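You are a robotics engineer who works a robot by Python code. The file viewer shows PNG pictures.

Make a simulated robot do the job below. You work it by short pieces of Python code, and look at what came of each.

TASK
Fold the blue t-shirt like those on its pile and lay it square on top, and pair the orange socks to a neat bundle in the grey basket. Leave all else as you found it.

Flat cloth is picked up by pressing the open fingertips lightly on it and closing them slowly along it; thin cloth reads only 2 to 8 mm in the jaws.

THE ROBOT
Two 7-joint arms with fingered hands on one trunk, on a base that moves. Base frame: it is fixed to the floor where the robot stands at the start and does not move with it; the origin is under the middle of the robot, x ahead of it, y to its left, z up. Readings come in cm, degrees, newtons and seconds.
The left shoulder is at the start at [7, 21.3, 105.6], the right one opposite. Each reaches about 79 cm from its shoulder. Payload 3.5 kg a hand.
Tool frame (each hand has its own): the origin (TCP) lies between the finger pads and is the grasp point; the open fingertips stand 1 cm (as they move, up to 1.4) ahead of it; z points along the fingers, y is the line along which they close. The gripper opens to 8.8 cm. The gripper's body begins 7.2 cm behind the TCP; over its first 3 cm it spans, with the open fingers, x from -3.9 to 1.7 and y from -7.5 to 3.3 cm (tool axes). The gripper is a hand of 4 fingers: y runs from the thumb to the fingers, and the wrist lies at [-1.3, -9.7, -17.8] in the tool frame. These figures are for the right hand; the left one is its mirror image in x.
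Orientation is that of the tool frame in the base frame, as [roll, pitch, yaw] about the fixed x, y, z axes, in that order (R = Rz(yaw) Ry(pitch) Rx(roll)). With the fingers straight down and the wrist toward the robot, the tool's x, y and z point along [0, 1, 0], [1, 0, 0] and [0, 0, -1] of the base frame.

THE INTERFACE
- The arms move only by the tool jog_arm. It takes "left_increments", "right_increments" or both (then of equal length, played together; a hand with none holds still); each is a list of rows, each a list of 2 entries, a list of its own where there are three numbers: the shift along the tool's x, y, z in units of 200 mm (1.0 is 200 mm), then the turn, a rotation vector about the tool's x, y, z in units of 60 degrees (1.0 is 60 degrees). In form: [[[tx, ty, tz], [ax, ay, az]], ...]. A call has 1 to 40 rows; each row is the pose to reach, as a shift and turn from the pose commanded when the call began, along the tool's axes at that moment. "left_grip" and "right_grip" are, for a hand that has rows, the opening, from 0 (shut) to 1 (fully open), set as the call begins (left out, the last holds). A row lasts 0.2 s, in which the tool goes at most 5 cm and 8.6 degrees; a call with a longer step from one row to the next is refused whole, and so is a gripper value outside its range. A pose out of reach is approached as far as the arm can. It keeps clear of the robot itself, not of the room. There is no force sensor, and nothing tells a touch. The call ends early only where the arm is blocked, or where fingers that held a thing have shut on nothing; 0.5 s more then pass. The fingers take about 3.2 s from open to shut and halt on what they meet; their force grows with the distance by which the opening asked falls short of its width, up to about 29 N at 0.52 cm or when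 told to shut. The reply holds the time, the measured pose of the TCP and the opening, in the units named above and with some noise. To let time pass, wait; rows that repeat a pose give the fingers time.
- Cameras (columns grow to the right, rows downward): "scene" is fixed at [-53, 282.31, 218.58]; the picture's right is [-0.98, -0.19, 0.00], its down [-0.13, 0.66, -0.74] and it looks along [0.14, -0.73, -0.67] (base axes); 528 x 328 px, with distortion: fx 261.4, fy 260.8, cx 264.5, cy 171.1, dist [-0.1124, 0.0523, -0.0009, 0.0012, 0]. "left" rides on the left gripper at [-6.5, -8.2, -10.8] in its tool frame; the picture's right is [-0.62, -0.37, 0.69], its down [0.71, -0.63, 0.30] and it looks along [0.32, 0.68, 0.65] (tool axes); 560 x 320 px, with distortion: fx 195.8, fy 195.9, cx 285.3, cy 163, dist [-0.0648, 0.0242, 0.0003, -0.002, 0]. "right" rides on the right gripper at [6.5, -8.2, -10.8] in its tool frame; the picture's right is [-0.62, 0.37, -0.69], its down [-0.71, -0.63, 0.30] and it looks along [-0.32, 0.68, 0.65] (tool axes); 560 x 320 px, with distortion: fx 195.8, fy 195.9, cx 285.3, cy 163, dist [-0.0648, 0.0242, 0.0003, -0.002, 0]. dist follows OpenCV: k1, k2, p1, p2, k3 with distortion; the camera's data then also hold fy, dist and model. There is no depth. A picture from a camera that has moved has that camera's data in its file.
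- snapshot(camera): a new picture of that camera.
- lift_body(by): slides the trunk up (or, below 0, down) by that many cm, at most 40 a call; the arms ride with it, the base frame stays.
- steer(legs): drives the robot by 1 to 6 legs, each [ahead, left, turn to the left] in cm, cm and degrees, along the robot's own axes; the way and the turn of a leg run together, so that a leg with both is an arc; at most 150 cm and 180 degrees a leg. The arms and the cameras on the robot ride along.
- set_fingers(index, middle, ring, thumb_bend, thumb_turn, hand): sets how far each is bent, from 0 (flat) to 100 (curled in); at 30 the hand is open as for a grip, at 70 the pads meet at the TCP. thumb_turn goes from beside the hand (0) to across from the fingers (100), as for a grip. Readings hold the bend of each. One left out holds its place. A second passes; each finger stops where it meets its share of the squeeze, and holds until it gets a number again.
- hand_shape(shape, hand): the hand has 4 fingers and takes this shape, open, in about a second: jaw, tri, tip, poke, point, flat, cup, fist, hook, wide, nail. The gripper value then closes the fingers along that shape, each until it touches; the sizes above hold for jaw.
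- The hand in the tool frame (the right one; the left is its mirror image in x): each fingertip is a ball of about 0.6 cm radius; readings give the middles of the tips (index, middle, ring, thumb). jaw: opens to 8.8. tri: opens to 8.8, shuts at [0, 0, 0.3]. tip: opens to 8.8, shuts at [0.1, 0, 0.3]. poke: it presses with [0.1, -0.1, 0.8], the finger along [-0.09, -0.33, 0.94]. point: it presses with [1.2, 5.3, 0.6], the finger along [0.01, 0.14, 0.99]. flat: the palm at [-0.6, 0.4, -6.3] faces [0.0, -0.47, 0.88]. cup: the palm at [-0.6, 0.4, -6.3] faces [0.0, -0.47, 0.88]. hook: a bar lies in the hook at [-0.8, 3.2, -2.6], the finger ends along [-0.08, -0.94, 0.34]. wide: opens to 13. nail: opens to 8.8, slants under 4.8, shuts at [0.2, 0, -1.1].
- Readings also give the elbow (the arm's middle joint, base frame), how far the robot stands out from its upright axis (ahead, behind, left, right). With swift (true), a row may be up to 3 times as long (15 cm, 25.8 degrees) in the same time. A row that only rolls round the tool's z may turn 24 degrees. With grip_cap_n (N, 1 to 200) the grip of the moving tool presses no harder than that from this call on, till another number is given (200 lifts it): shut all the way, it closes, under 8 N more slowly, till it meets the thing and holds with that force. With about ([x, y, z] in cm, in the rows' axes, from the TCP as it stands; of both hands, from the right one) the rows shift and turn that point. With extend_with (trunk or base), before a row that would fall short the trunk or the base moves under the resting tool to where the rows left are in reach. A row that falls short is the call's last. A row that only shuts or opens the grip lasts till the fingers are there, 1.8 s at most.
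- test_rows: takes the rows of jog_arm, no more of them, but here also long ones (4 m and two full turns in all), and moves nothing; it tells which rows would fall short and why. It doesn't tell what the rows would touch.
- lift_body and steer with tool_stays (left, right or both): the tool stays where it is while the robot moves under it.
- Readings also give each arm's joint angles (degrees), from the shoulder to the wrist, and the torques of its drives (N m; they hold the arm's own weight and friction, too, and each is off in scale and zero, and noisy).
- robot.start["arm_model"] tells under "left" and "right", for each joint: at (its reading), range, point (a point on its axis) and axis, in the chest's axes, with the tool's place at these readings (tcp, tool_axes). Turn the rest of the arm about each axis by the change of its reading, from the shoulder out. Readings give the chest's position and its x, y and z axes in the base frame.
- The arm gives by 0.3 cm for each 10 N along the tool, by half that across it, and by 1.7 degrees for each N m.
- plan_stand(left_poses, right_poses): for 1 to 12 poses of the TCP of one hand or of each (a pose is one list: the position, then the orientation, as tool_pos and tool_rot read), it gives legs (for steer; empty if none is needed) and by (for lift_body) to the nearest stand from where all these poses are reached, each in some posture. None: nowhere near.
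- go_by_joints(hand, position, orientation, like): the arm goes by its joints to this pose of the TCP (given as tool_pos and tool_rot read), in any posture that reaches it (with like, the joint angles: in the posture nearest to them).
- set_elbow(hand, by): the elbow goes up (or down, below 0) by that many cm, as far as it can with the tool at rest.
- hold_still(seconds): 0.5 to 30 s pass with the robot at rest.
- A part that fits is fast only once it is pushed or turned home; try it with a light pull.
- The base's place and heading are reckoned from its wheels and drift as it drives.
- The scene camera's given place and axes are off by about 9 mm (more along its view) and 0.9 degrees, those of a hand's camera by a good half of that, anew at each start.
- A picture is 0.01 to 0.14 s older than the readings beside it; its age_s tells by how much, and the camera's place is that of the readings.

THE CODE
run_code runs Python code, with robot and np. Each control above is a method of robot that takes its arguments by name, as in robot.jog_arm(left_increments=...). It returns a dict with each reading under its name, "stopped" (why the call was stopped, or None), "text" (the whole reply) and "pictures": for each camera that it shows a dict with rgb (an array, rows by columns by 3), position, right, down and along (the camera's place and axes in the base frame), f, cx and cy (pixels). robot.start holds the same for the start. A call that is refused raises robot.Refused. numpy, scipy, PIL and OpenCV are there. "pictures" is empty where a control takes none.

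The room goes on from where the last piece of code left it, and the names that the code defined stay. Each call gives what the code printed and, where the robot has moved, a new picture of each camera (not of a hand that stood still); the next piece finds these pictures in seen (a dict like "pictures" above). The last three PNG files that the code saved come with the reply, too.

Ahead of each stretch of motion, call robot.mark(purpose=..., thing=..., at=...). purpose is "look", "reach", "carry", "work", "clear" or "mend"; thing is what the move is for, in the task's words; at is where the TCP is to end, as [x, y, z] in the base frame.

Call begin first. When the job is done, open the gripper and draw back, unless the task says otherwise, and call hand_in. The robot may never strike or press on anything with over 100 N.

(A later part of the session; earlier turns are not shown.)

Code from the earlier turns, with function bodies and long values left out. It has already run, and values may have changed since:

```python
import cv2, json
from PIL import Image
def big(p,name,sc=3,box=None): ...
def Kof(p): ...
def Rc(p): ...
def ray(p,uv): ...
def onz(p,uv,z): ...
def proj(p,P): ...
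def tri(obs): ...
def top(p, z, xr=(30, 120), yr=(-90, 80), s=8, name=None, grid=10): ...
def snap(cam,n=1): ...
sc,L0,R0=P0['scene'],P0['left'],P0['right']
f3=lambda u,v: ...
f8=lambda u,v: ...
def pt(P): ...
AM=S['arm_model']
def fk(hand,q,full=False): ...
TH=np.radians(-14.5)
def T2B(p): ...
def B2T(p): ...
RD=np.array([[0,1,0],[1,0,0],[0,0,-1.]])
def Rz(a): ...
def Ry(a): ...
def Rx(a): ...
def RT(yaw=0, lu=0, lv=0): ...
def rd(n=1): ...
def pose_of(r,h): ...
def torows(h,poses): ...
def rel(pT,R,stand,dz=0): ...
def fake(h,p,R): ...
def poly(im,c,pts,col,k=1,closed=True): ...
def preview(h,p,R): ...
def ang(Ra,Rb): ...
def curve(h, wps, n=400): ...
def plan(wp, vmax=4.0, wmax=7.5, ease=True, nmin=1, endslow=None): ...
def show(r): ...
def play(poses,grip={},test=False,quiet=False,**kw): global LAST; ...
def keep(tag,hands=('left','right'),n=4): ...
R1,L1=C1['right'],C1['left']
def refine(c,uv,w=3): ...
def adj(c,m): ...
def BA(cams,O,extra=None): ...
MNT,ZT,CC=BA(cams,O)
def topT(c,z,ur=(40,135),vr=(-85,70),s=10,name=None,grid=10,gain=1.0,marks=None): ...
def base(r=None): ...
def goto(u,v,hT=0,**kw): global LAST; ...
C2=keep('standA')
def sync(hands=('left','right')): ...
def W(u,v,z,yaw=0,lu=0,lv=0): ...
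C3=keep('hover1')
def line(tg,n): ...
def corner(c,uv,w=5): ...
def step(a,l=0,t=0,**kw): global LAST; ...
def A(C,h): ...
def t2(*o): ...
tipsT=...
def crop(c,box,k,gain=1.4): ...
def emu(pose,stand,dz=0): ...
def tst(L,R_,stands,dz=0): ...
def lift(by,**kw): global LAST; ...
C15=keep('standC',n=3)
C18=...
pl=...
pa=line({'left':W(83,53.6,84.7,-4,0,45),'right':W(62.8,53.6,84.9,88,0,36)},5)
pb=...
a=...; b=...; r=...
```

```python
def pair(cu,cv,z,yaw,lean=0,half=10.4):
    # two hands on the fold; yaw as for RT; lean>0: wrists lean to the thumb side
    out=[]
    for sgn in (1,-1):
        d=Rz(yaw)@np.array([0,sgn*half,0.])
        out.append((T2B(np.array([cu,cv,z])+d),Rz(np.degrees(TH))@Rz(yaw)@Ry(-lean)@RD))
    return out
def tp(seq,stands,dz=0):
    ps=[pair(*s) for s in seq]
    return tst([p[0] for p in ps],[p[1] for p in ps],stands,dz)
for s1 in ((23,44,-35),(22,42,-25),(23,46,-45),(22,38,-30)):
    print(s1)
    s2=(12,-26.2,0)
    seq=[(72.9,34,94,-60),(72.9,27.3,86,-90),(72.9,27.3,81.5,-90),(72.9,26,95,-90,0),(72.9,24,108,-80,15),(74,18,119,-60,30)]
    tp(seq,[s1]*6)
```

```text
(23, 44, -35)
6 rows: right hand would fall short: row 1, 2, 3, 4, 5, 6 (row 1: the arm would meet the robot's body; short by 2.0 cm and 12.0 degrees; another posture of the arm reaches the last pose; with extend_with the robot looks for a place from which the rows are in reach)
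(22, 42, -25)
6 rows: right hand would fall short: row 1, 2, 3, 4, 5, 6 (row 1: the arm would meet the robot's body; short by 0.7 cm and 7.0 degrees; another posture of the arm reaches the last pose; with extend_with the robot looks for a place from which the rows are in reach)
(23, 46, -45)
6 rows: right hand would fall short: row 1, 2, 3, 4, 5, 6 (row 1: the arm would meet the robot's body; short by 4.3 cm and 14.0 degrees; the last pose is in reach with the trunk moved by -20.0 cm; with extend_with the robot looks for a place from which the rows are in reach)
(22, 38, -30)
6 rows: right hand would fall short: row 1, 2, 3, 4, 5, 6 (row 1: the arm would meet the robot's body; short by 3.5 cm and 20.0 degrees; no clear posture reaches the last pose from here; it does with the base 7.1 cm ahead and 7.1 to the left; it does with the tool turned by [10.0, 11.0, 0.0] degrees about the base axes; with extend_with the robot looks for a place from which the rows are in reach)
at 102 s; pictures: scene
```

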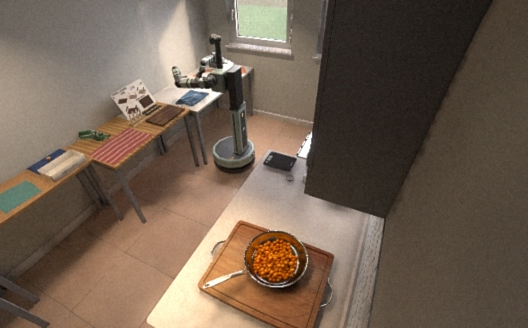

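```python
RNG={h:np.array(AM[h]['range']) for h in AM}
_AX={h:np.array(AM[h]['axis'])/np.linalg.norm(AM[h]['axis'],axis=1)[:,None] for h in AM}
_K={h:[np.array([[0,-a[2],a[1]],[a[2],0,-a[0]],[-a[1],a[0],0]]) for a in _AX[h]] for h in AM}
_PT={h:np.array(AM[h]['point']) for h in AM};_AT={h:np.array(AM[h]['at']) for h in AM}
def fk2(h,q):
    R=np.eye(3);t=np.zeros(3);pts=np.zeros((7,3));axs=np.zeros((7,3));d=np.radians(q-_AT[h])
    for i in range(7):
        p=_PT[h][i];K=_K[h][i];pts[i]=R@p+t;axs[i]=R@_AX[h][i]
        Ri=np.eye(3)+np.sin(d[i])*K+(1-np.cos(d[i]))*K@K
        t=R@(p-Ri@p)+t;R=R@Ri
    return R@np.array(AM[h]['tcp'])+t,R@np.array(AM[h]['tool_axes']).T,pts,axs
def ik(h,p,R,q,it=60,center=0.0):
    q=np.array(q,float);lo,hi=RNG[h].T
    for k in range(it):
        P,Rt,pts,axs=fk2(h,q);E=R@Rt.T
        ew=cv2.Rodrigues(E)[0].ravel()*20;e=np.r_[p-P,ew]
        J=np.vstack([np.cross(axs,P-pts).T,axs.T*20]);Ji=J.T@np.linalg.inv(J@J.T+1.0*np.eye(6))
        dq=np.degrees(Ji@e)
        if center and k<it-8:
            g=np.exp(-(q-lo)/12)-np.exp(-(hi-q)/12);dq+=(np.eye(7)-np.linalg.pinv(J)@J)@g*center
        m=np.abs(dq).max();dq*=min(1,20/m) if m else 1
        q=np.clip(q+dq,lo,hi)
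        if not center and np.linalg.norm(e)<0.02:break
    P,Rt,pts,axs=fk2(h,q)
    return q,np.linalg.norm(p-P)+ang(R,Rt)/3,pts
def chest(pose,stand,zc):
    p,R=pose;Q=Rz(-(np.degrees(TH)+stand[2]));return Q@(p-np.r_[T2B(stand[:2]),zc]),Q@R
def margin(h,q): 
    m=np.minimum(q-RNG[h][:,0],RNG[h][:,1]-q);return m.min(),int(m.argmin())+1
seeds=[[130,45,40,100,35,-30,0],[90,20,90,90,50,20,-40],[30,30,60,90,0,0,0],[150,20,20,90,60,-30,60],[120,70,40,110,30,0,90],[60,60,100,100,20,30,40]]
def best(h,pose,stand,zc,verbose=False):
    p,R=chest(pose,stand,zc);res=[]
    for s in seeds:
        q,e,pts=ik(h,p,R,s,50,center=12)
        if e<0.2: res.append((margin(h,q),q.round(0),pts[3].round(0),pts[5].round(0)))
    res.sort(key=lambda r:-r[0][0])
    return res if verbose else (res[0] if res else None)
for s1 in ((23,44,-35),(22,42,-25),(23,46,-45),(18,42,-30),(14,36,-15),(21.6,44.2,0),(16,46,-20)):
    for z,yaw,lean in ((81.5,-90,0),(100,-90,0),(119,-60,30)):
        L,R_=pair(72.9,27.3,z,yaw,lean);print(s1,z,'R',best('right',R_,s1,116),'| L',(best('left',L,s1,116) or [None])[0])
```

```text
(23, 44, -35) 81.5 R None | L (np.float64(60.95808257905989), 5)
(23, 44, -35) 100 R None | L (np.float64(44.965909787510554), 5)
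(23, 44, -35) 119 R None | L (np.float64(33.617776972461485), 4)
(22, 42, -25) 81.5 R None | L (np.float64(45.2616325356816), 2)
(22, 42, -25) 100 R None | L (np.float64(47.699740767557785), 2)
(22, 42, -25) 119 R None | L (np.float64(42.43688954302067), 4)
(23, 46, -45) 81.5 R None | L (np.float64(65.1071469485685), 4)
(23, 46, -45) 100 R None | L (np.float64(38.290763594226945), 5)
(23, 46, -45) 119 R None | L (np.float64(28.047412198367354), 5)
(18, 42, -30) 81.5 R None | L (np.float64(43.673692064628916), 4)
(18, 42, -30) 100 R None | L (np.float64(50.49758117731376), 2)
(18, 42, -30) 119 R None | L (np.float64(43.46458140920742), 5)
(14, 36, -15) 81.5 R None | L None
(14, 36, -15) 100 R None | L None
(14, 36, -15) 119 R None | L (np.float64(53.20925850485696), 1)
(21.6, 44.2, 0) 81.5 R ((np.float64(13.374996365862806), 2), array([111., -10.,  32., 102.,  64., -17.,  97.]), array([ 35., -15.,   8.]), array([ 40.,  -7., -17.])) | L None
(21.6, 44.2, 0) 100 R ((np.float64(15.853911310220536), 2), array([144.,  -7.,  37., 113.,  64., -40.,  87.]), array([ 26., -16.,  22.]), array([40., -7.,  2.])) | L None
(21.6, 44.2, 0) 119 R ((np.float64(0.0), 1), array([170.,  -9.,  40., 122.,  80., -24.,  50.]), array([ 14., -14.,  28.]), array([33., -8., 14.])) | L (np.float64(36.52375166889719), 2)
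(16, 46, -20) 81.5 R None | L None
(16, 46, -20) 100 R None | L None
(16, 46, -20) 119 R ((np.float64(0.2927076785986067), 2), array([155., -23.,  44.,  87.,  78., -17.,  32.]), array([20., -8., 23.]), array([39.,  4., 14.])) | L (np.float64(52.752357076700775), 5)
at 102 s; pictures: none, as the robot has not moved
```

```python
def pair(cu,cv,z,yaw,lean=0,half=10.4,dl=0,dr=0):
    out=[]
    for sgn,dy in ((1,dl),(-1,dr)):
        d=Rz(yaw)@np.array([0,sgn*half,0.])
        out.append((T2B(np.array([cu,cv,z])+d),Rz(np.degrees(TH))@Rz(yaw)@Ry(-lean)@Rz(dy)@RD))
    return out
def mg(h,pose,stand,zc,seed):
    p,R=chest(pose,stand,zc);q,e,pts=ik(h,p,R,seed,36,center=14)
    return (margin(h,q)[0] if e<0.2 else -e),q
out=[]
for zc in (110,116):
  for su in (22,26,30):
    for sv in (36,42,48,54):
      if np.hypot(su-53,sv-61)<31: continue
      for hd in (-20,-10,0,10):
        row=[]
        L,_=pair(72.9,27.3,81.5,-90);ml=mg('left',L,(su,sv,hd),zc,[90,20,90,70,50,10,-90])[0]
        if ml<8: continue
        for dr in (0,20,35):
            _,R_=pair(72.9,27.3,81.5,-90,dr=dr);row.append(mg('right',R_,(su,sv,hd),zc,[115,0,40,110,60,-15,70])[0])
        out.append((min(ml,row[1]),zc,su,sv,hd,round(ml),np.round(row)))
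for o in sorted(out,key=lambda o:-o[0])[:14]: print(o[1:])
```

```text
(110, 22, 48, -20, 23, array([ 2.,  6., 11.]))
(110, 22, 42, -10, 14, array([3., 6., 9.]))
(110, 26, 42, -10, 24, array([4., 6., 8.]))
(116, 22, 48, -20, 9, array([ 1.,  6., 10.]))
(110, 26, 36, 0, 15, array([5., 5., 6.]))
(116, 26, 42, -10, 21, array([3., 4., 6.]))
(110, 30, 36, 0, 25, array([5., 4., 4.]))
(116, 26, 36, 0, 12, array([4., 4., 4.]))
(116, 30, 36, 0, 22, array([4., 2., 1.]))
(110, 26, 42, -20, 40, array([-2., -0.,  2.]))
(110, 22, 42, -20, 37, array([-4., -1.,  3.]))
(110, 26, 36, -10, 37, array([-2., -1.,  0.]))
(110, 22, 36, -10, 27, array([-3., -1.,  1.]))
(116, 26, 42, -20, 43, array([-3., -1.,  1.]))
at 102 s; pictures: none, as the robot has not moved
```

```python
def tp(seq,stands,dz=0,**kw):
    ps=[pair(*s,**kw) for s in seq]
    r=tst([p[0] for p in ps],[p[1] for p in ps],stands,dz)
for s1,dz in (((21.6,46,-15),0),((21,48,-20),-4),((20,50,-22),-4)):
  for dr in (25,45):
    print(s1,dz,dr)
    seq=[(72.9,33,92,-80),(72.9,27.3,86,-90),(72.9,27.3,81.5,-90),(72.9,24,95,-88,0),(73,16,108,-72,15),(74,8,119,-55,30)]
    tp(seq,[s1]*6,dz,dr=dr)
```

```text
(21.6, 46, -15) 0 25
6 rows: left hand would fall short: row 3 (row 3: the arm is stretched; short by 1.0 cm and 0.0 degrees; another posture of the arm reaches the last pose; with extend_with the robot looks for a place from which the rows are in reach)
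(21.6, 46, -15) 0 45
6 rows: left hand would fall short: row 3 (row 3: the arm is stretched; short by 1.2 cm and 0.0 degrees; another posture of the arm reaches the last pose; with extend_with the robot looks for a place from which the rows are in reach)
(21, 48, -20) -4 25
6 rows: every row is in reach
(21, 48, -20) -4 45
6 rows: every row is in reach
(20, 50, -22) -4 25
6 rows: every row is in reach
(20, 50, -22) -4 45
6 rows: every row is in reach
at 102 s; pictures: scene
```

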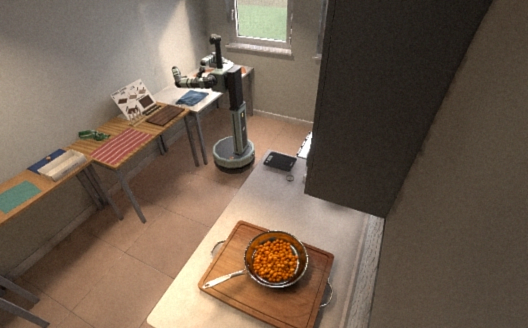

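```python
for s1,dz,dr,su,le in (((21.5,48,-20),0,15,12,55),((21.5,48,-20),-4,15,12,55),((21.5,48,-20),0,22,10,55),((21.5,48,-20),0,22,14,45),((21.5,48,-20),-4,22,10,60)):
    print(s1,dz,dr,su,le)
    s2=(su,-26.2,0)
    seq=[(72.9,33,92,-80),(72.9,27.3,86,-90),(72.9,27.3,81.5,-90),(72.9,24,95,-88,0),(73,18,108,-72,15),(76,14,119,-50,30),
         (87,-26.2,119,0,42),(72,-26.2,102,0,46),(58,-26.2,89.5,0,le-3),(52.5,-26.2,85.7,0,le),(48,-26.2,90,0,le-10)]
    tp(seq,[s1]*6+[s2]*5,dz,dr=dr)
```

```text
(21.5, 48, -20) 0 15 12 55
11 rows: left hand would fall short: row 9, 10, 11 (row 9: joint 6 at its end (1 is at the shoulder); short by 0.8 cm and 0.0 degrees; no clear posture reaches the last pose from here; it does with the base -10.0 cm ahead and 0.0 to the left; it does with the tool turned by [-20.0, -17.0, -15.0] degrees about the base axes; with extend_with the robot looks for a place from which the rows are in reach)
right hand would fall short: row 10, 11 (row 10: joint 6 at its end (1 is at the shoulder); short by 5.7 cm and 3.0 degrees; the last pose is in reach with the trunk moved by 5.0 cm; with extend_with the robot looks for a place from which the rows are in reach)
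(21.5, 48, -20) -4 15 12 55
11 rows: left hand would fall short: row 10, 11 (row 10: joint 6 at its end (1 is at the shoulder); short by 6.8 cm and 4.0 degrees; no clear posture reaches the last pose from here; it does with the base -10.0 cm ahead and 0.0 to the left; it does with the tool turned by [-20.0, -17.0, -15.0] degrees about the base axes; with extend_with the robot looks for a place from which the rows are in reach)
right hand would fall short: row 10, 11 (row 10: joint 6 at its end (1 is at the shoulder); short by 5.0 cm and 3.0 degrees; the last pose is in reach with the trunk moved by 5.0 cm; with extend_with the robot looks for a place from which the rows are in reach)
(21.5, 48, -20) 0 22 10 55
11 rows: left hand would fall short: row 10, 11 (row 10: joint 6 at its end (1 is at the shoulder); short by 5.5 cm and 3.0 degrees; no clear posture reaches the last pose from here; it does with the base -7.1 cm ahead and 7.1 to the left; it does with the tool turned by [-20.0, -17.0, -15.0] degrees about the base axes; with extend_with the robot looks for a place from which the rows are in reach)
right hand would fall short: row 9, 10, 11 (row 9: joint 5, 7 at its end (1 is at the shoulder); short by 2.3 cm and 1.0 degrees; another posture of the arm reaches the last pose; with extend_with the robot looks for a place from which the rows are in reach)
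(21.5, 48, -20) 0 22 14 45
11 rows: left hand would fall short: row 10, 11 (row 10: joint 6 at its end (1 is at the shoulder); short by 4.4 cm and 3.0 degrees; the last pose is in reach with the trunk moved by -70.0 cm; with extend_with the robot looks for a place from which the rows are in reach)
right hand would fall short: row 9, 10, 11 (row 9: the arm would meet the robot's body; short by 11.3 cm and 2.0 degrees; the last pose is in reach with the trunk moved by 5.0 cm; with extend_with the robot looks for a place from which the rows are in reach)
(21.5, 48, -20) -4 22 10 60
11 rows: left hand would fall short: row 9, 10, 11 (row 9: joint 6 at its end (1 is at the shoulder); short by 0.7 cm and 1.0 degrees; no clear posture reaches the last pose from here; it does with the base -10.0 cm ahead and 0.0 to the left; it does with the tool turned by [-18.0, -17.0, -16.0] degrees about the base axes; with extend_with the robot looks for a place from which the rows are in reach)
right hand would fall short: row 9, 10, 11 (row 9: joint 5, 7 at its end (1 is at the shoulder); short by 4.8 cm and 3.0 degrees; the last pose is in reach with the trunk moved by 5.0 cm; with extend_with the robot looks for a place from which the rows are in reach)
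at 102 s; pictures: scene
```

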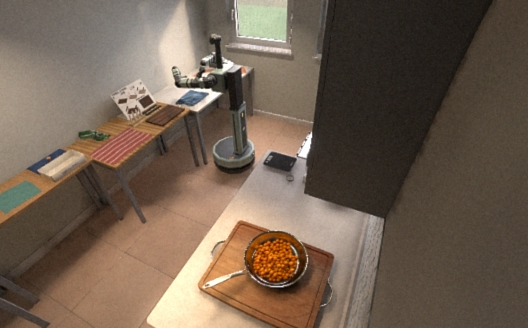

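```python
for uv in ((1145,262),(1400,125),(1670,5)): print('wall foot',B2T(onz(CC['L1'],f3(*uv),0)).round(0))
for uv in ((985,640),(1430,750)): print('wall foot s',B2T(onz(sc,f8(*uv),0)).round(0))
for uv in ((805,450),(893,468),(932,398)): print('counter',B2T(onz(sc,f3(*uv),90)).round(0),B2T(onz(sc,f3(*uv),75)).round(0))
for uv in ((680,138),(875,160)):
    d=ray(sc,f3(*uv));o=B2T(sc['position']);dd=B2T(d);print('sill',[(o+dd*(v-o[1])/dd[1]).round(0) for v in (-65,-72)])
for dz,dr,su,le in ((0,15,4,55),(0,15,4,48),(0,15,2,55),(0,15,0,60)):
    print(dz,dr,su,le);s1=(21.5,48,-20)
    s2=(su+10,-26.2,0);s3=(su,-26.2,0)
    seq=[(72.9,33,92,-80),(72.9,27.3,86,-90),(72.9,27.3,81.5,-90),(72.9,24,95,-88,0),(73,18,108,-72,15),(76,14,119,-50,30),
         (88,-26.2,119,0,42),(80,-26.2,106,0,44),(58,-26.2,90.5,0,le-3),(52.5,-26.2,85.7,0,le),(48,-26.2,90,0,le-15)]
    tp(seq,[s1]*6+[s2]*2+[s3]*3,dz,dr=dr)
```

```text
wall foot [ 56. -78.   0.]
wall foot [  7. -81.   0.]
wall foot [-21. -77.   0.]
wall foot s [ 67. -89.   0.]
wall foot s [-32. -88.   0.]
counter [-53. 108.  90.] [-44.  90.  75.]
counter [-77. 105.  90.] [-71.  87.  75.]
counter [-76.  69.  90.] [-70.  47.  75.]
sill [array([ 93., -65., 108.]), array([ 98., -72., 106.])]
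sill [array([ -5., -65., 111.]), array([ -2., -72., 108.])]
0 15 4 55
11 rows: every row is in reach
0 15 4 48
11 rows: every row is in reach
0 15 2 55
11 rows: every row is in reach
0 15 0 60
11 rows: every row is in reach
at 102 s; pictures: scene
```

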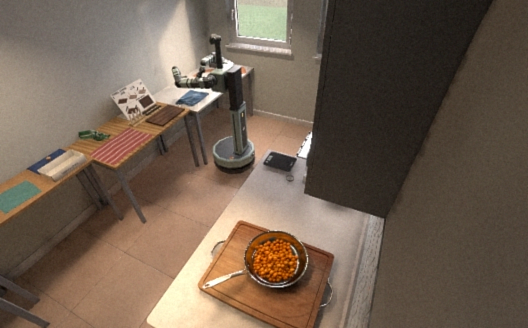

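```python
robot.mark(purpose='reach',thing='folded blue t-shirt, corners of the fold',at=T2B([83.3,27.3,86]).tolist())
r=goto(21.5,48,-20);sync()
DR=15
wp=[pair(72.9,29,92,-80,dr=35,dl=5),pair(72.9,27.3,86.2,-90,dr=DR)]
pl=plan({'left':[w[0] for w in wp],'right':[w[1] for w in wp]},vmax=3.5,wmax=8.2)
r=play(pl,test=True)
if 'every row' in r['text']:
    r=play(pl,grip={'left':0.46,'right':0.46})
    C21=keep('hover4',n=3)
    a=topT(A(C21,'left'),81.6,(70,95),(15,40),28,gain=1.2,marks=tipsT('left'),grid=5);b=topT(A(C21,'right'),81.6,(50,75),(15,40),28,marks=tipsT('right'),grid=5)
    Image.fromarray(np.hstack([a,b])).save('s.png')
```

```text
t 103.5 stopped None
left T [78.26 30.05 97.96] err [ 0.08  0.6  -0.04] 0.3 w 3.72 bend [53.0, 53.0, 53.0, 54.0, 100.0] elbT [ 66.  63. 115.] 
   q [85.6, 21.2, 112.0, 75.5, 71.2, 13.2, -87.7] tq [15.77, 0.11, 5.91, 1.33, -0.91, 0.11, 0.09]
right T [59.31 33.91 97.01] err [-0.04  0.55  0.01] 0.4 w 3.75 bend [53.0, 53.0, 53.0, 52.0, 100.0] elbT [ 42.   5. 122.] 
   q [101.4, 29.3, 90.5, 129.2, 67.0, 19.0, -36.1] tq [11.9, -0.71, 4.92, -0.37, -0.56, 0.38, 0.03]
base [32.92, 40.83, -35.0] [21.6 47.8] chest [33.76, 40.7, 116.14]
15 rows: every row is in reach
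t 107.6 stopped None
left T [83.24 27.29 86.23] err [-0.06 -0.01  0.03] 0.2 w 3.96 bend [52.0, 52.0, 51.0, 53.0, 100.0] elbT [ 62.  51. 113.] 
   q [85.6, -3.9, 70.7, 17.6, 46.3, -39.9, -119.7] tq [17.2, -0.04, 1.99, -1.42, -0.76, -0.15, 0.06]
right T [62.46 27.37 86.2 ] err [-0.04  0.07  0.  ] 0.3 w 4.02 bend [52.0, 51.0, 52.0, 51.0, 100.0] elbT [ 49.  27. 126.] 
   q [114.5, -17.4, 46.6, 97.8, 73.4, -6.7, 70.7] tq [12.34, 2.5, 1.84, -1.67, 0.72, 0.25, -0.04]
base [32.91, 40.83, -35.0] [21.6 47.8] chest [33.75, 40.72, 116.14]
at 108 s; pictures: scene, right, left, s.png
```

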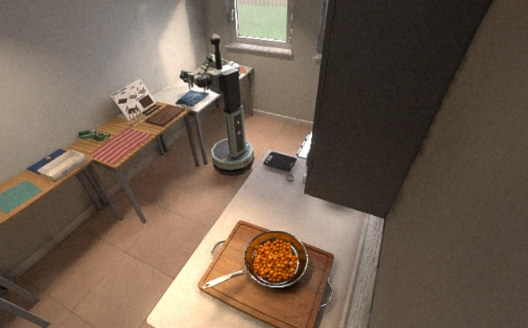

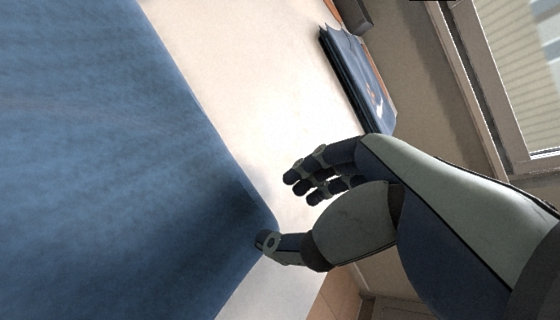

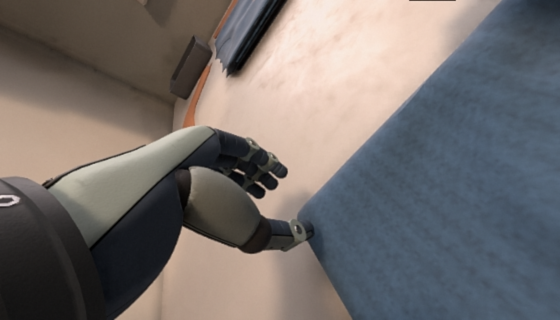

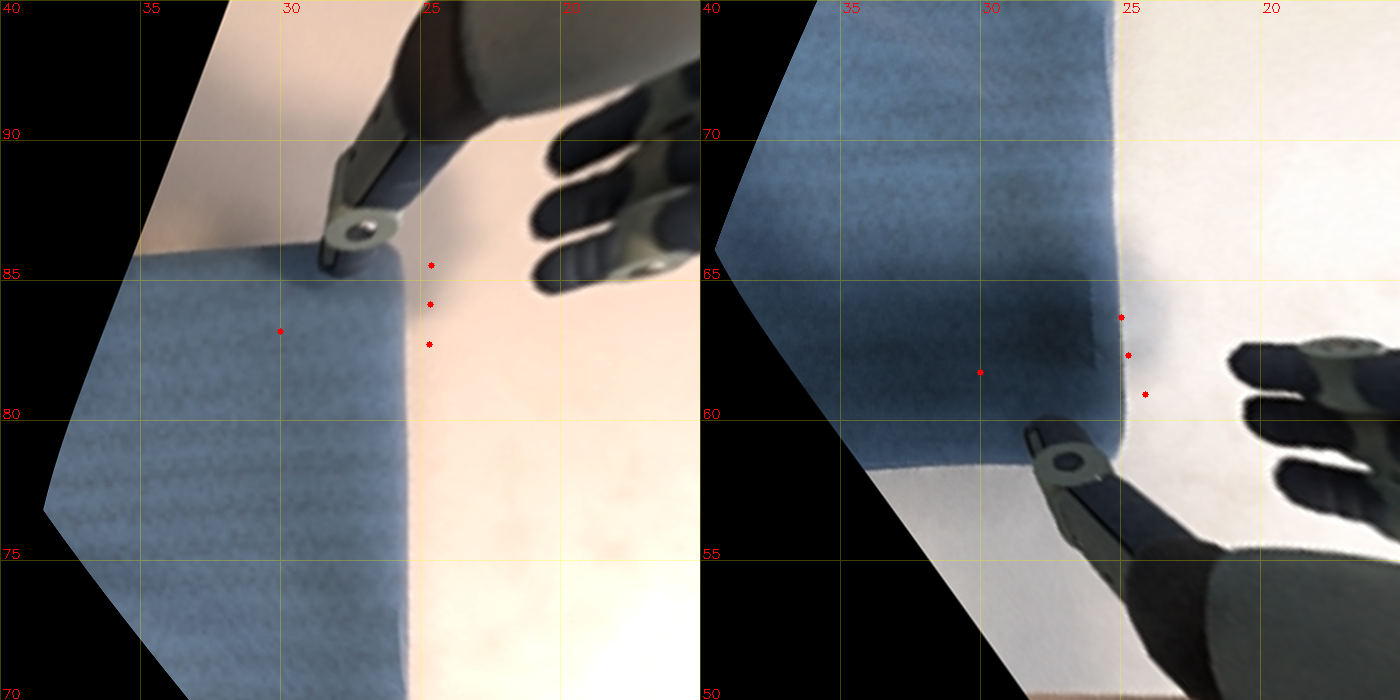

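```python
tg={'left':W(83.3,27.3,81.8,-90),'right':W(61.9,26.7,81.8,-77)}
pl=line(tg,[0.25,0.55,0.8,0.93,1.0])
r=play(pl,test=True)
if 'every row' in r['text']: r=play(pl)
```

```text
5 rows: every row is in reach
t 109.1 stopped None
left T [83.21 27.29 82.03] err [-0.09 -0.01  0.23] 0.4 w 4.02 bend [52.0, 52.0, 51.0, 52.0, 100.0] elbT [ 61.  51. 110.] 
   q [81.4, -4.4, 57.9, 18.0, 30.0, -44.5, -106.1] tq [15.33, -0.33, 1.9, -1.64, -0.27, 0.1, 0.02]
right T [61.88 26.77 81.97] err [-0.02  0.07  0.17] 0.4 w 4.08 bend [52.0, 51.0, 52.0, 50.0, 100.0] elbT [ 50.  27. 122.] 
   q [107.7, -18.8, 42.2, 94.5, 71.7, -3.6, 73.7] tq [10.93, 1.73, 1.5, -0.27, 0.32, -0.04, -0.12]
base [32.91, 40.83, -35.0] [21.6 47.8] chest [33.67, 40.85, 116.18]
at 109 s; pictures: scene, right, left
```

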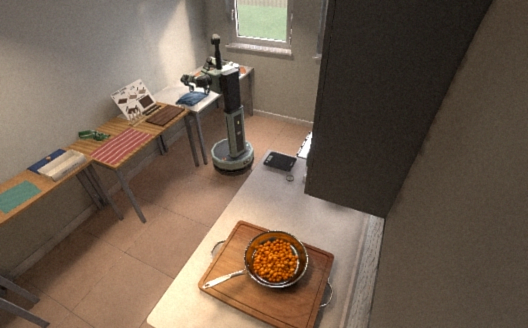

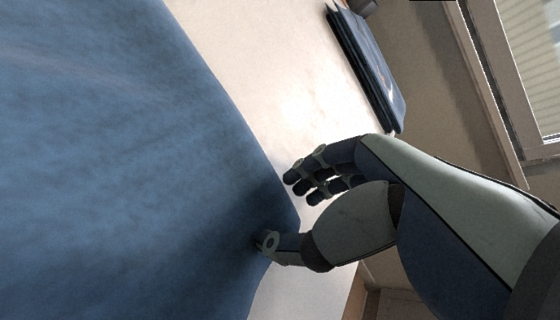

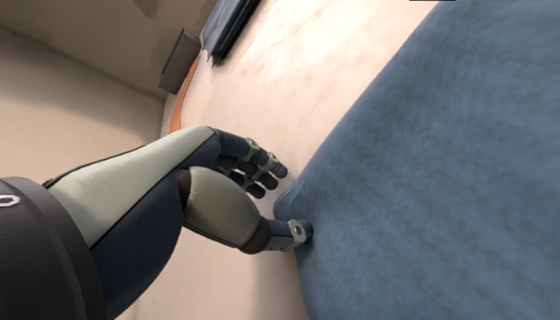

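```python
r=play(line({'left':W(83.3,27.9,81.8,-90),'right':W(61.8,27.3,81.8,-77)},8),grip={'left':0,'right':0})
print(r['left_fingertips'],r['right_fingertips'])
robot.mark(purpose='carry',thing='folded blue t-shirt',at=T2B([52.5,-15.5,85.7]).tolist())
r=play(line({'left':W(83.3,27.9,88,-90),'right':W(61.8,27.3,88,-77)},[0.1,0.3,0.6,0.85,1.0]))
C22=keep('lift4',n=1)
big(C22['right'],'r.png',2);big(np.clip(C22['left']['rgb']*1.3,0,255).astype(np.uint8),'l.png',2)
s8=snap('scene',3);big(s8,'s.png',10,(150,60,260,130))
```

```text
t 113.5 stopped None
left T [83.18 27.74 82.09] err [-0.12 -0.16  0.29] 0.3 w 0.0 bend [71.0, 71.0, 72.0, 64.0, 100.0] elbT [ 62.  52. 111.] 
   q [82.1, -2.1, 61.5, 21.4, 32.7, -41.8, -109.3] tq [15.09, -0.02, 1.31, -2.49, -0.36, 0.27, -0.01]
right T [61.83 27.2  82.02] err [ 0.03 -0.1   0.22] 0.4 w 0.0 bend [70.0, 71.0, 72.0, 63.0, 100.0] elbT [ 50.  27. 122.] 
   q [107.7, -19.6, 42.5, 94.0, 72.2, -4.1, 74.1] tq [9.95, 0.73, 2.38, -0.67, -0.26, -0.15, -0.07]
base [32.91, 40.82, -35.0] [21.6 47.8] chest [33.62, 40.8, 116.17]
[[-0.5, 0.09, 0.3], [0.91, -0.01, 0.55], [2.32, -0.19, 0.05], [0.07, -1.27, 0.25]] [[0.5, 0.03, 0.33], [-1.01, 0.13, 0.35], [-2.38, -0.14, 0.08], [-0.03, -1.44, 0.22]]
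t 115.9 stopped None
left T [83.25 27.83 87.97] err [-0.05 -0.07 -0.03] 0.2 w 0.0 bend [71.0, 71.0, 72.0, 65.0, 100.0] elbT [ 64.  55. 115.] 
   q [90.3, 4.1, 68.0, 34.7, 40.5, -36.2, -109.9] tq [17.84, -0.5, 3.59, -2.07, -0.9, -0.03, 0.05]
right T [61.79 27.34 87.98] err [-0.01  0.04 -0.02] 0.4 w 0.0 bend [71.0, 71.0, 72.0, 63.0, 100.0] elbT [ 49.  27. 127.] 
   q [117.3, -16.5, 48.6, 100.3, 74.8, -9.2, 72.9] tq [11.44, 2.96, 1.86, -1.58, 0.81, 0.15, -0.03]
base [32.91, 40.82, -35.0] [21.6 47.8] chest [33.74, 40.73, 116.16]
at 116 s; pictures: scene, right, left, r.png, l.png, s.png
```

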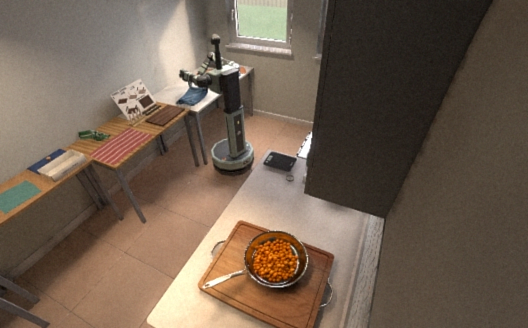

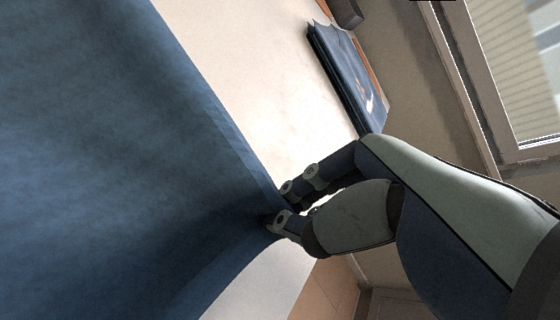

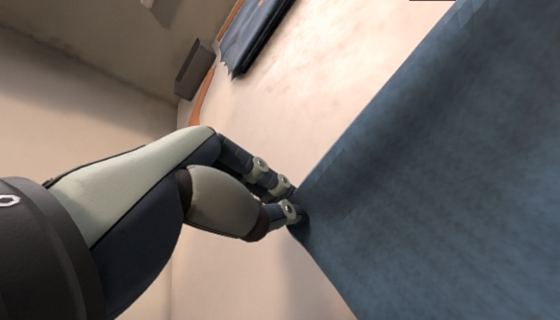

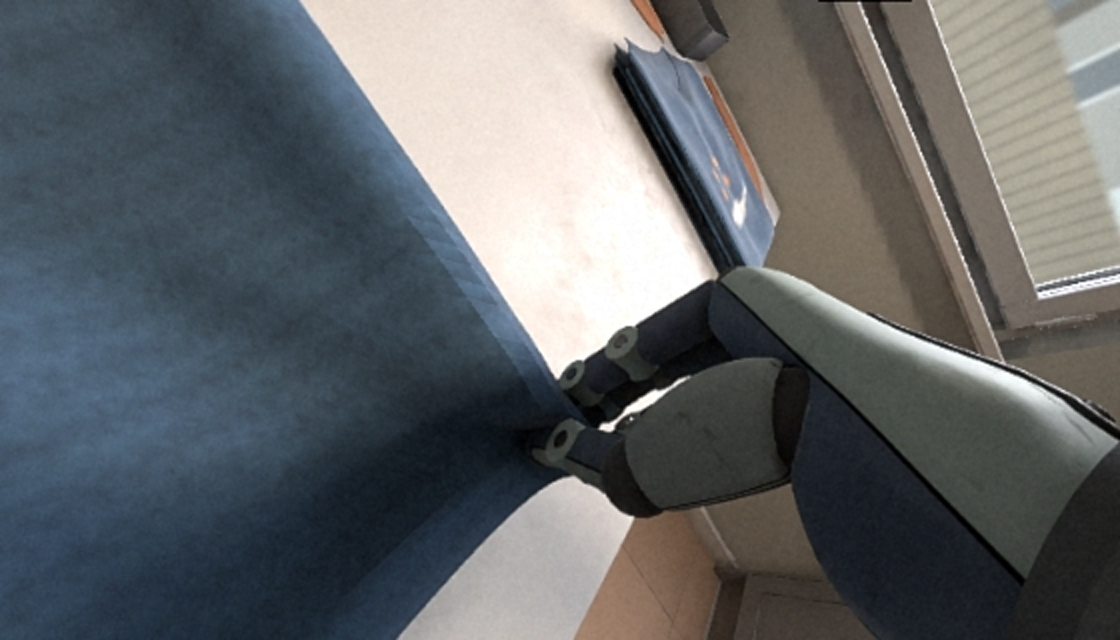

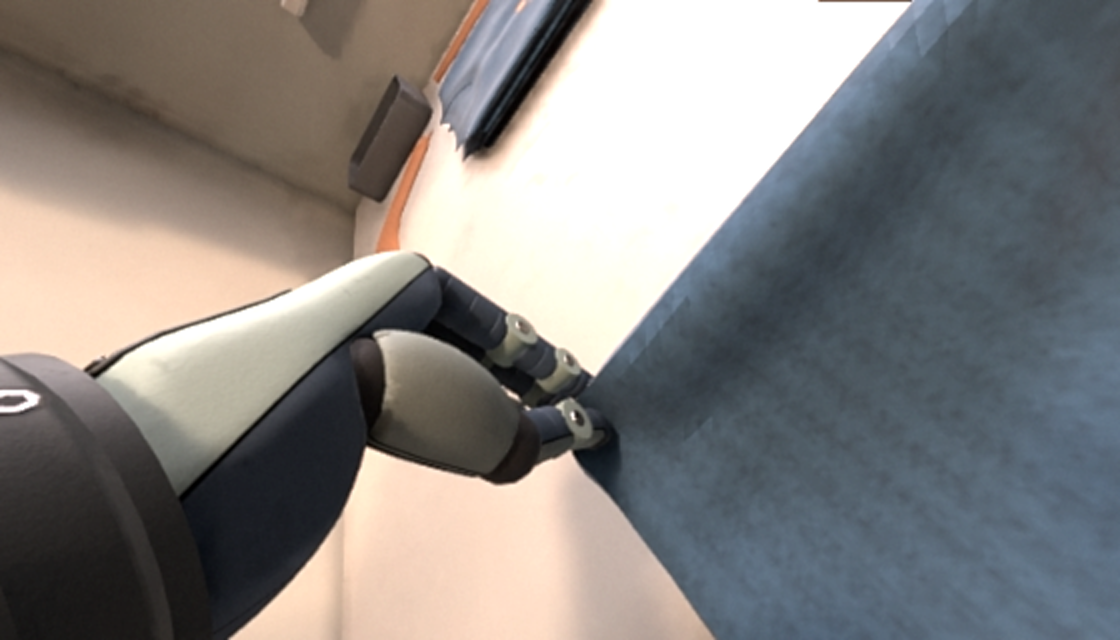

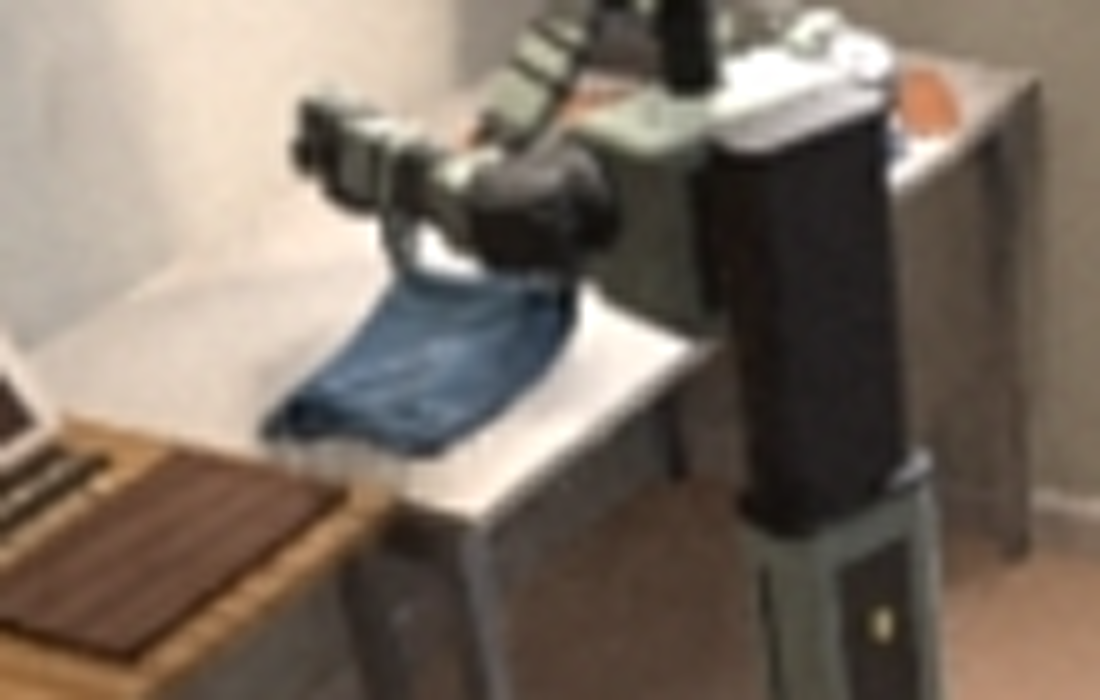

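```python
Image.fromarray(np.hstack([crop(R1,(380,100,440,160),10,1.5),crop(C2['right'],(380,100,440,160),10,1.5),crop(C15['left'],(120,10,180,70),10,1.8)])).save('s.png')
X,e=tri([(CC['R1'],f3(1202,353)),(A(C15,'left'),f3(412,160)),(A(C2,'right'),(400.5,117)),(A(C3,'left'),f3(337,170))]);print(B2T(X).round(1),e)
X,e=tri([(CC['R1'],f3(1180,364)),(A(C15,'left'),f3(433,172)),(A(C2,'right'),(393,121))]);print(B2T(X).round(1),e)
```

```text
[ 89.7 -68.2 108.8] [array([-0.2,  0.2]), array([ 0.7, -1. ]), array([-1.7, -3.3]), array([-0.1, -1.7])]
[ 89.  -67.4 106.4] [array([-0.4,  0.4]), array([ 0.4, -2.3]), array([-1.4, -2.7])]
at 116 s; pictures: s.png
```

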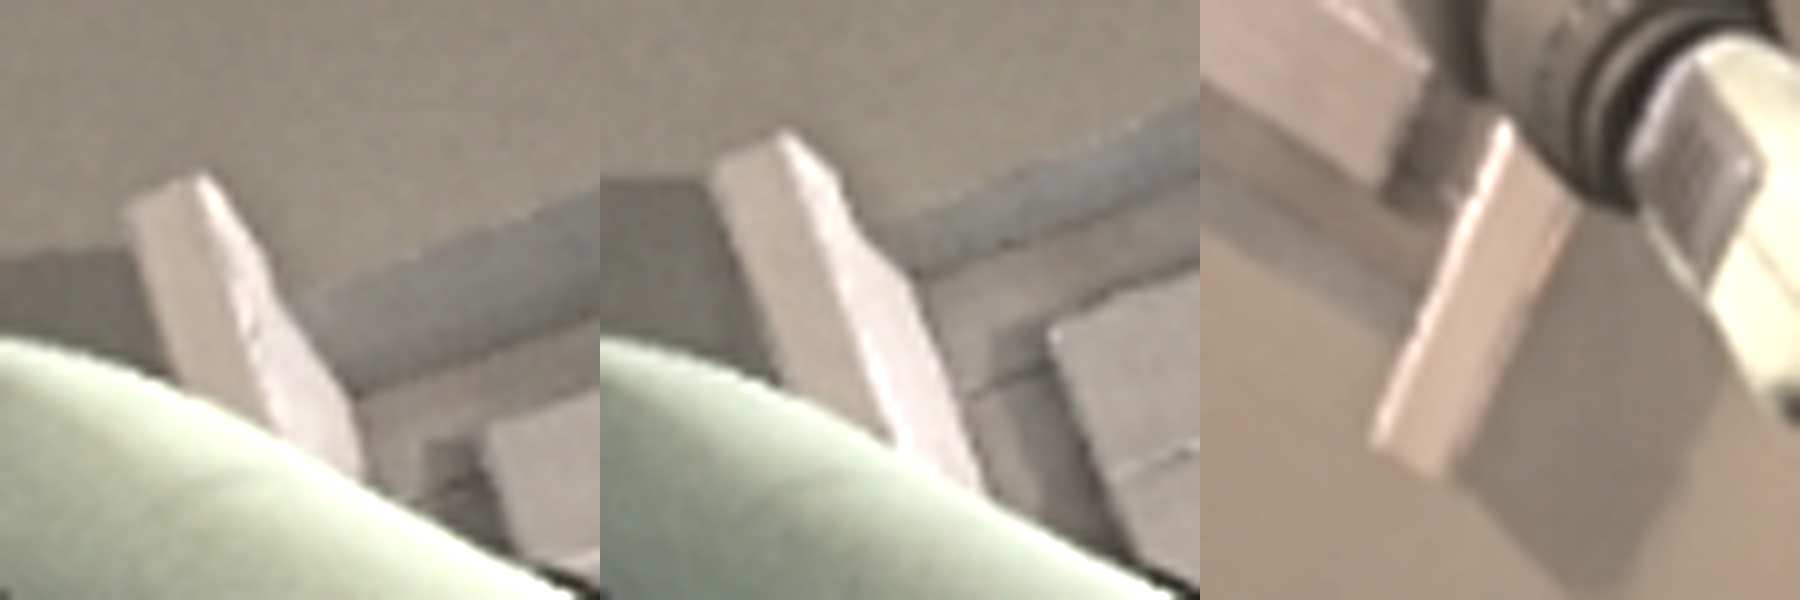

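```python
HALF=10.75;DR=13
s1=(21.6,47.8,-20);s2=(13,-13,0);s3=(3,-13,0)
c=np.array([21.6,47.8])+Rz(-20)[:2,:2]@[73,-13.2]
seqA=[(72.8,26.5,98,-88,2),(73.5,23.5,109,-80,12),(78,17,118,-52,28),(c[0],c[1],121,-20,42)]
seqB=[(86,-26.2,121,0,42),(80,-26.2,106,0,44),(58,-26.2,90.5,0,52),(52.5,-26.2,85.7,0,55),(48,-26.2,90,0,40)]
tp(seqA+seqB,[s1]*4+[s2]*2+[s3]*3,0,dr=DR,half=HALF)
ps=[pair(*s,dr=DR,half=HALF) for s in seqA]
pl=plan({'left':[p[0] for p in ps],'right':[p[1] for p in ps]},vmax=3.3,wmax=6)
d=[np.linalg.norm(a[0]-b[0]) for a,b in zip(pl['left'],pl['right'])];print(np.round(d,1))
r=play(pl,test=True)
```

```text
9 rows: every row is in reach
[21.5 21.5 21.5 21.5 21.5 21.5 21.5 21.5 21.4 21.3 21.2 21.3 21.5 21.6
 21.6 21.5 21.5 21.4 21.5 21.5]
20 rows: every row is in reach
at 116 s; pictures: scene
```

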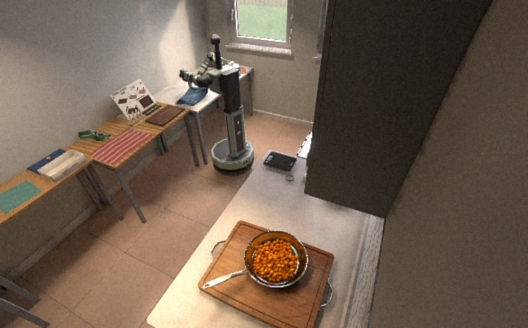

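```python
r=play(pl)
C23=keep('hang',n=1)
big(C23['right'],'r.png',2);big(np.clip(C23['left']['rgb']*1.3,0,255).astype(np.uint8),'l.png',2)
s8=snap('scene',3);big(s8,'s.png',10,(150,40,260,120))
```

```text
t 121.1 stopped None
left T [ 89.31  20.5  121.02] err [-0.05 -0.04  0.02] 0.4 w 0.0 bend [71.0, 70.0, 72.0, 65.0, 100.0] elbT [ 62.  54. 126.] 
   q [109.2, 2.7, 93.1, 58.2, 47.1, 47.2, -55.6] tq [16.8, 2.12, 5.23, -0.98, -1.01, 0.73, 0.08]
right T [ 81.87   0.31 121.03] err [-0.14 -0.02  0.03] 0.4 w 0.0 bend [68.0, 71.0, 72.0, 65.0, 99.0] elbT [ 35.   8. 136.] 
   q [143.0, 24.8, 19.5, 81.6, 0.7, 11.0, -40.5] tq [14.7, -3.51, 3.22, -5.18, -0.72, 0.96, 0.04]
base [32.91, 40.82, -35.0] [21.6 47.8] chest [33.69, 40.59, 116.13]
at 123 s; pictures: scene, right, left, r.png, l.png, s.png
```

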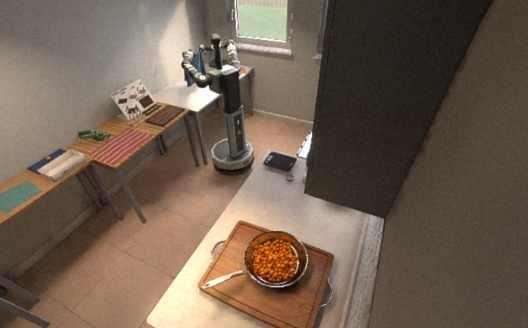

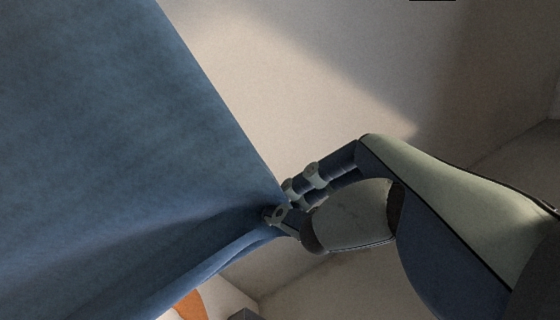

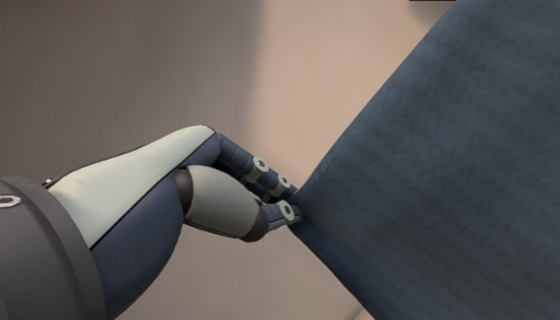

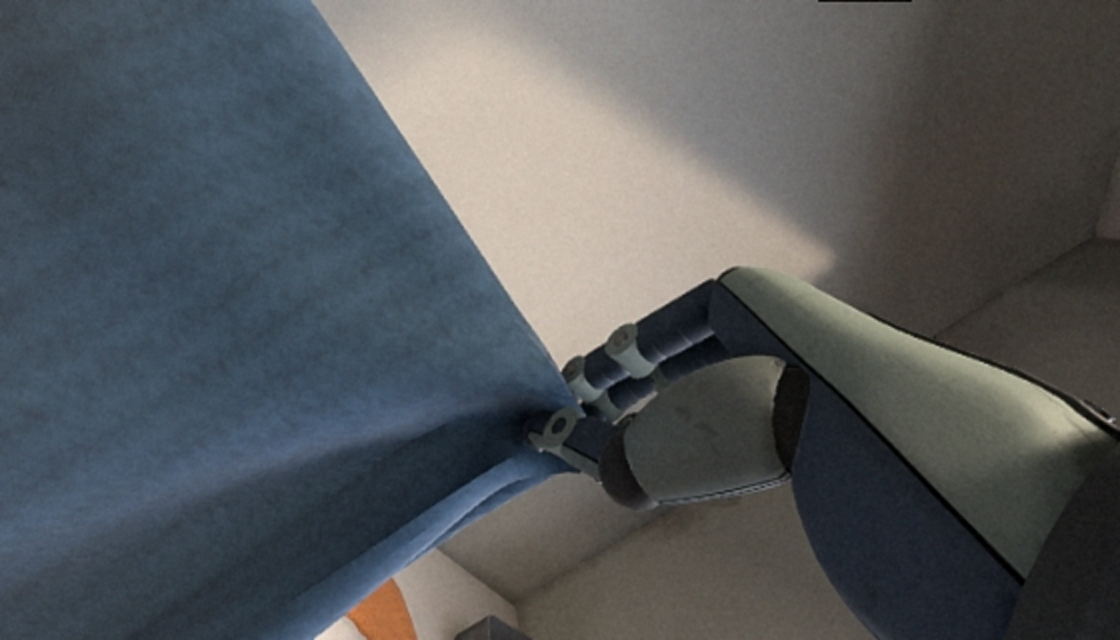

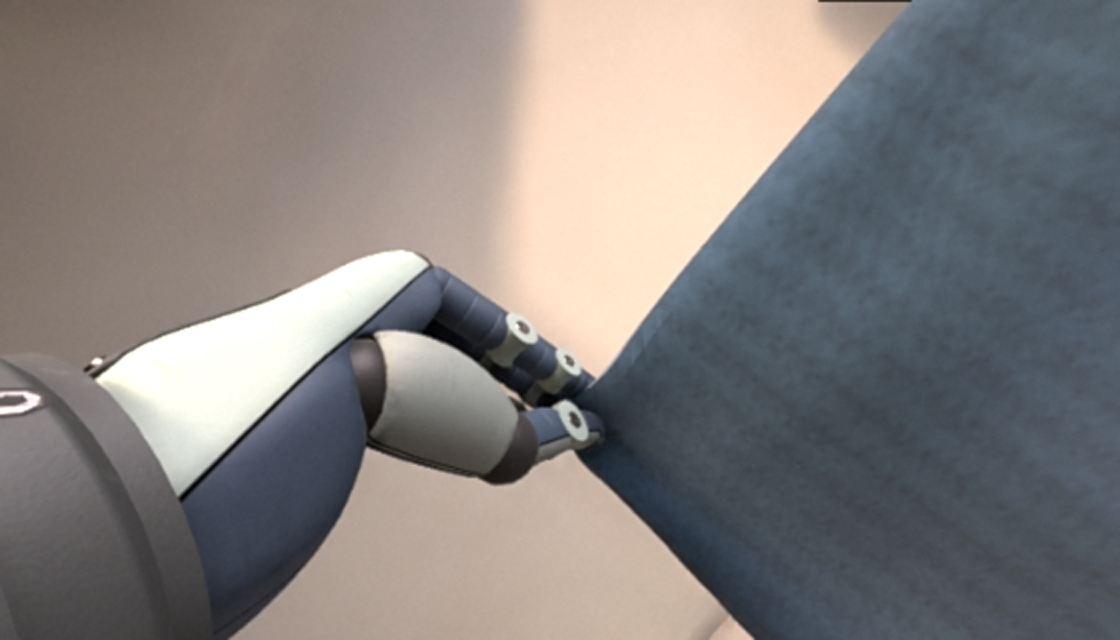

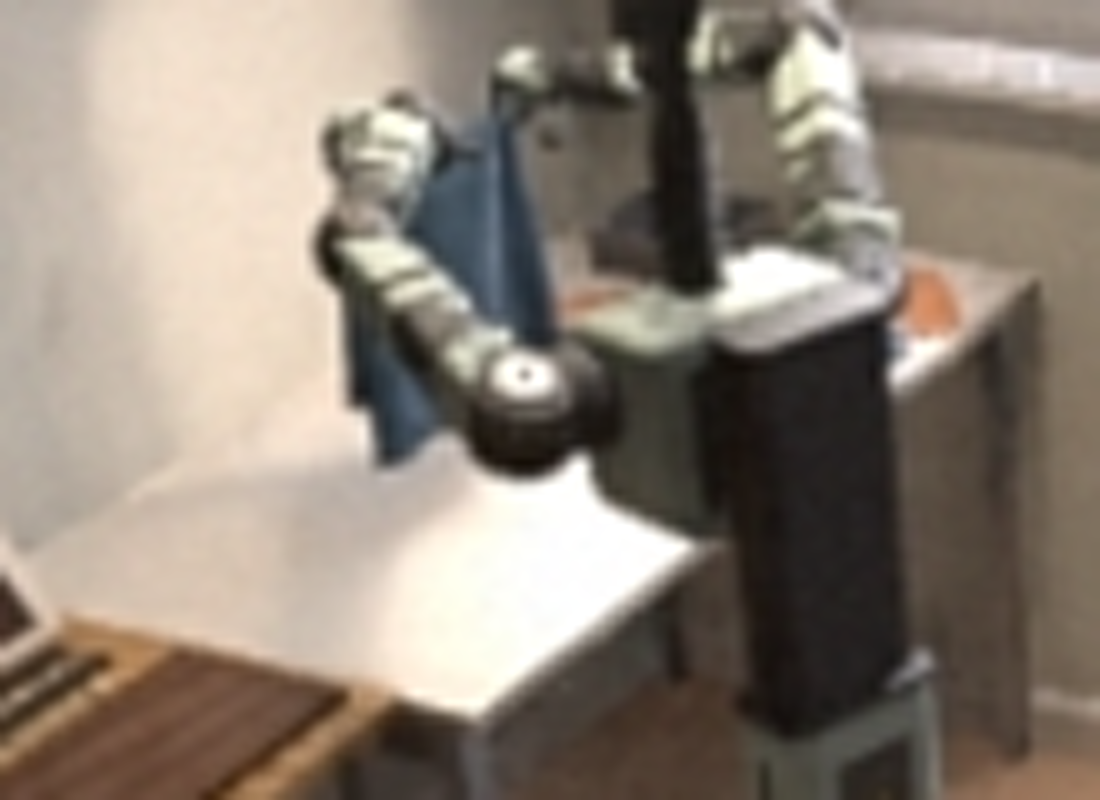

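```python
r=goto(13.5,-13,0);sync()
C24=keep('hang2',n=1)
big(C24['right'],'r.png',2);big(np.clip(C24['left']['rgb']*1.3,0,255).astype(np.uint8),'l.png',2)
s8=snap('scene',3);big(s8,'s.png',10,(180,25,290,105))
```

```text
t 127.1 stopped None
left T [ 87.18 -15.75 121.05] err [-0.55 -0.56  0.05] 0.2 w 0.0 bend [71.0, 70.0, 72.0, 65.0, 100.0] elbT [ 49.   6. 126.] 
   q [109.2, 2.8, 93.1, 58.4, 47.2, 47.3, -55.5] tq [16.79, 1.02, 5.01, -1.33, -1.12, 0.63, 0.02]
right T [ 87.55 -37.27 121.09] err [-0.63 -0.58  0.09] 0.1 w 0.0 bend [68.0, 71.0, 72.0, 65.0, 98.0] elbT [ 41. -47. 136.] 
   q [142.9, 24.9, 19.5, 81.3, 0.4, 10.5, -40.6] tq [13.86, -2.41, 2.43, -5.46, -0.88, 0.76, -0.08]
base [10.7, -17.53, -13.8] [ 14.7 -14.3] chest [10.87, -17.87, 116.13]
at 130 s; pictures: scene, right, left, r.png, l.png, s.png
```

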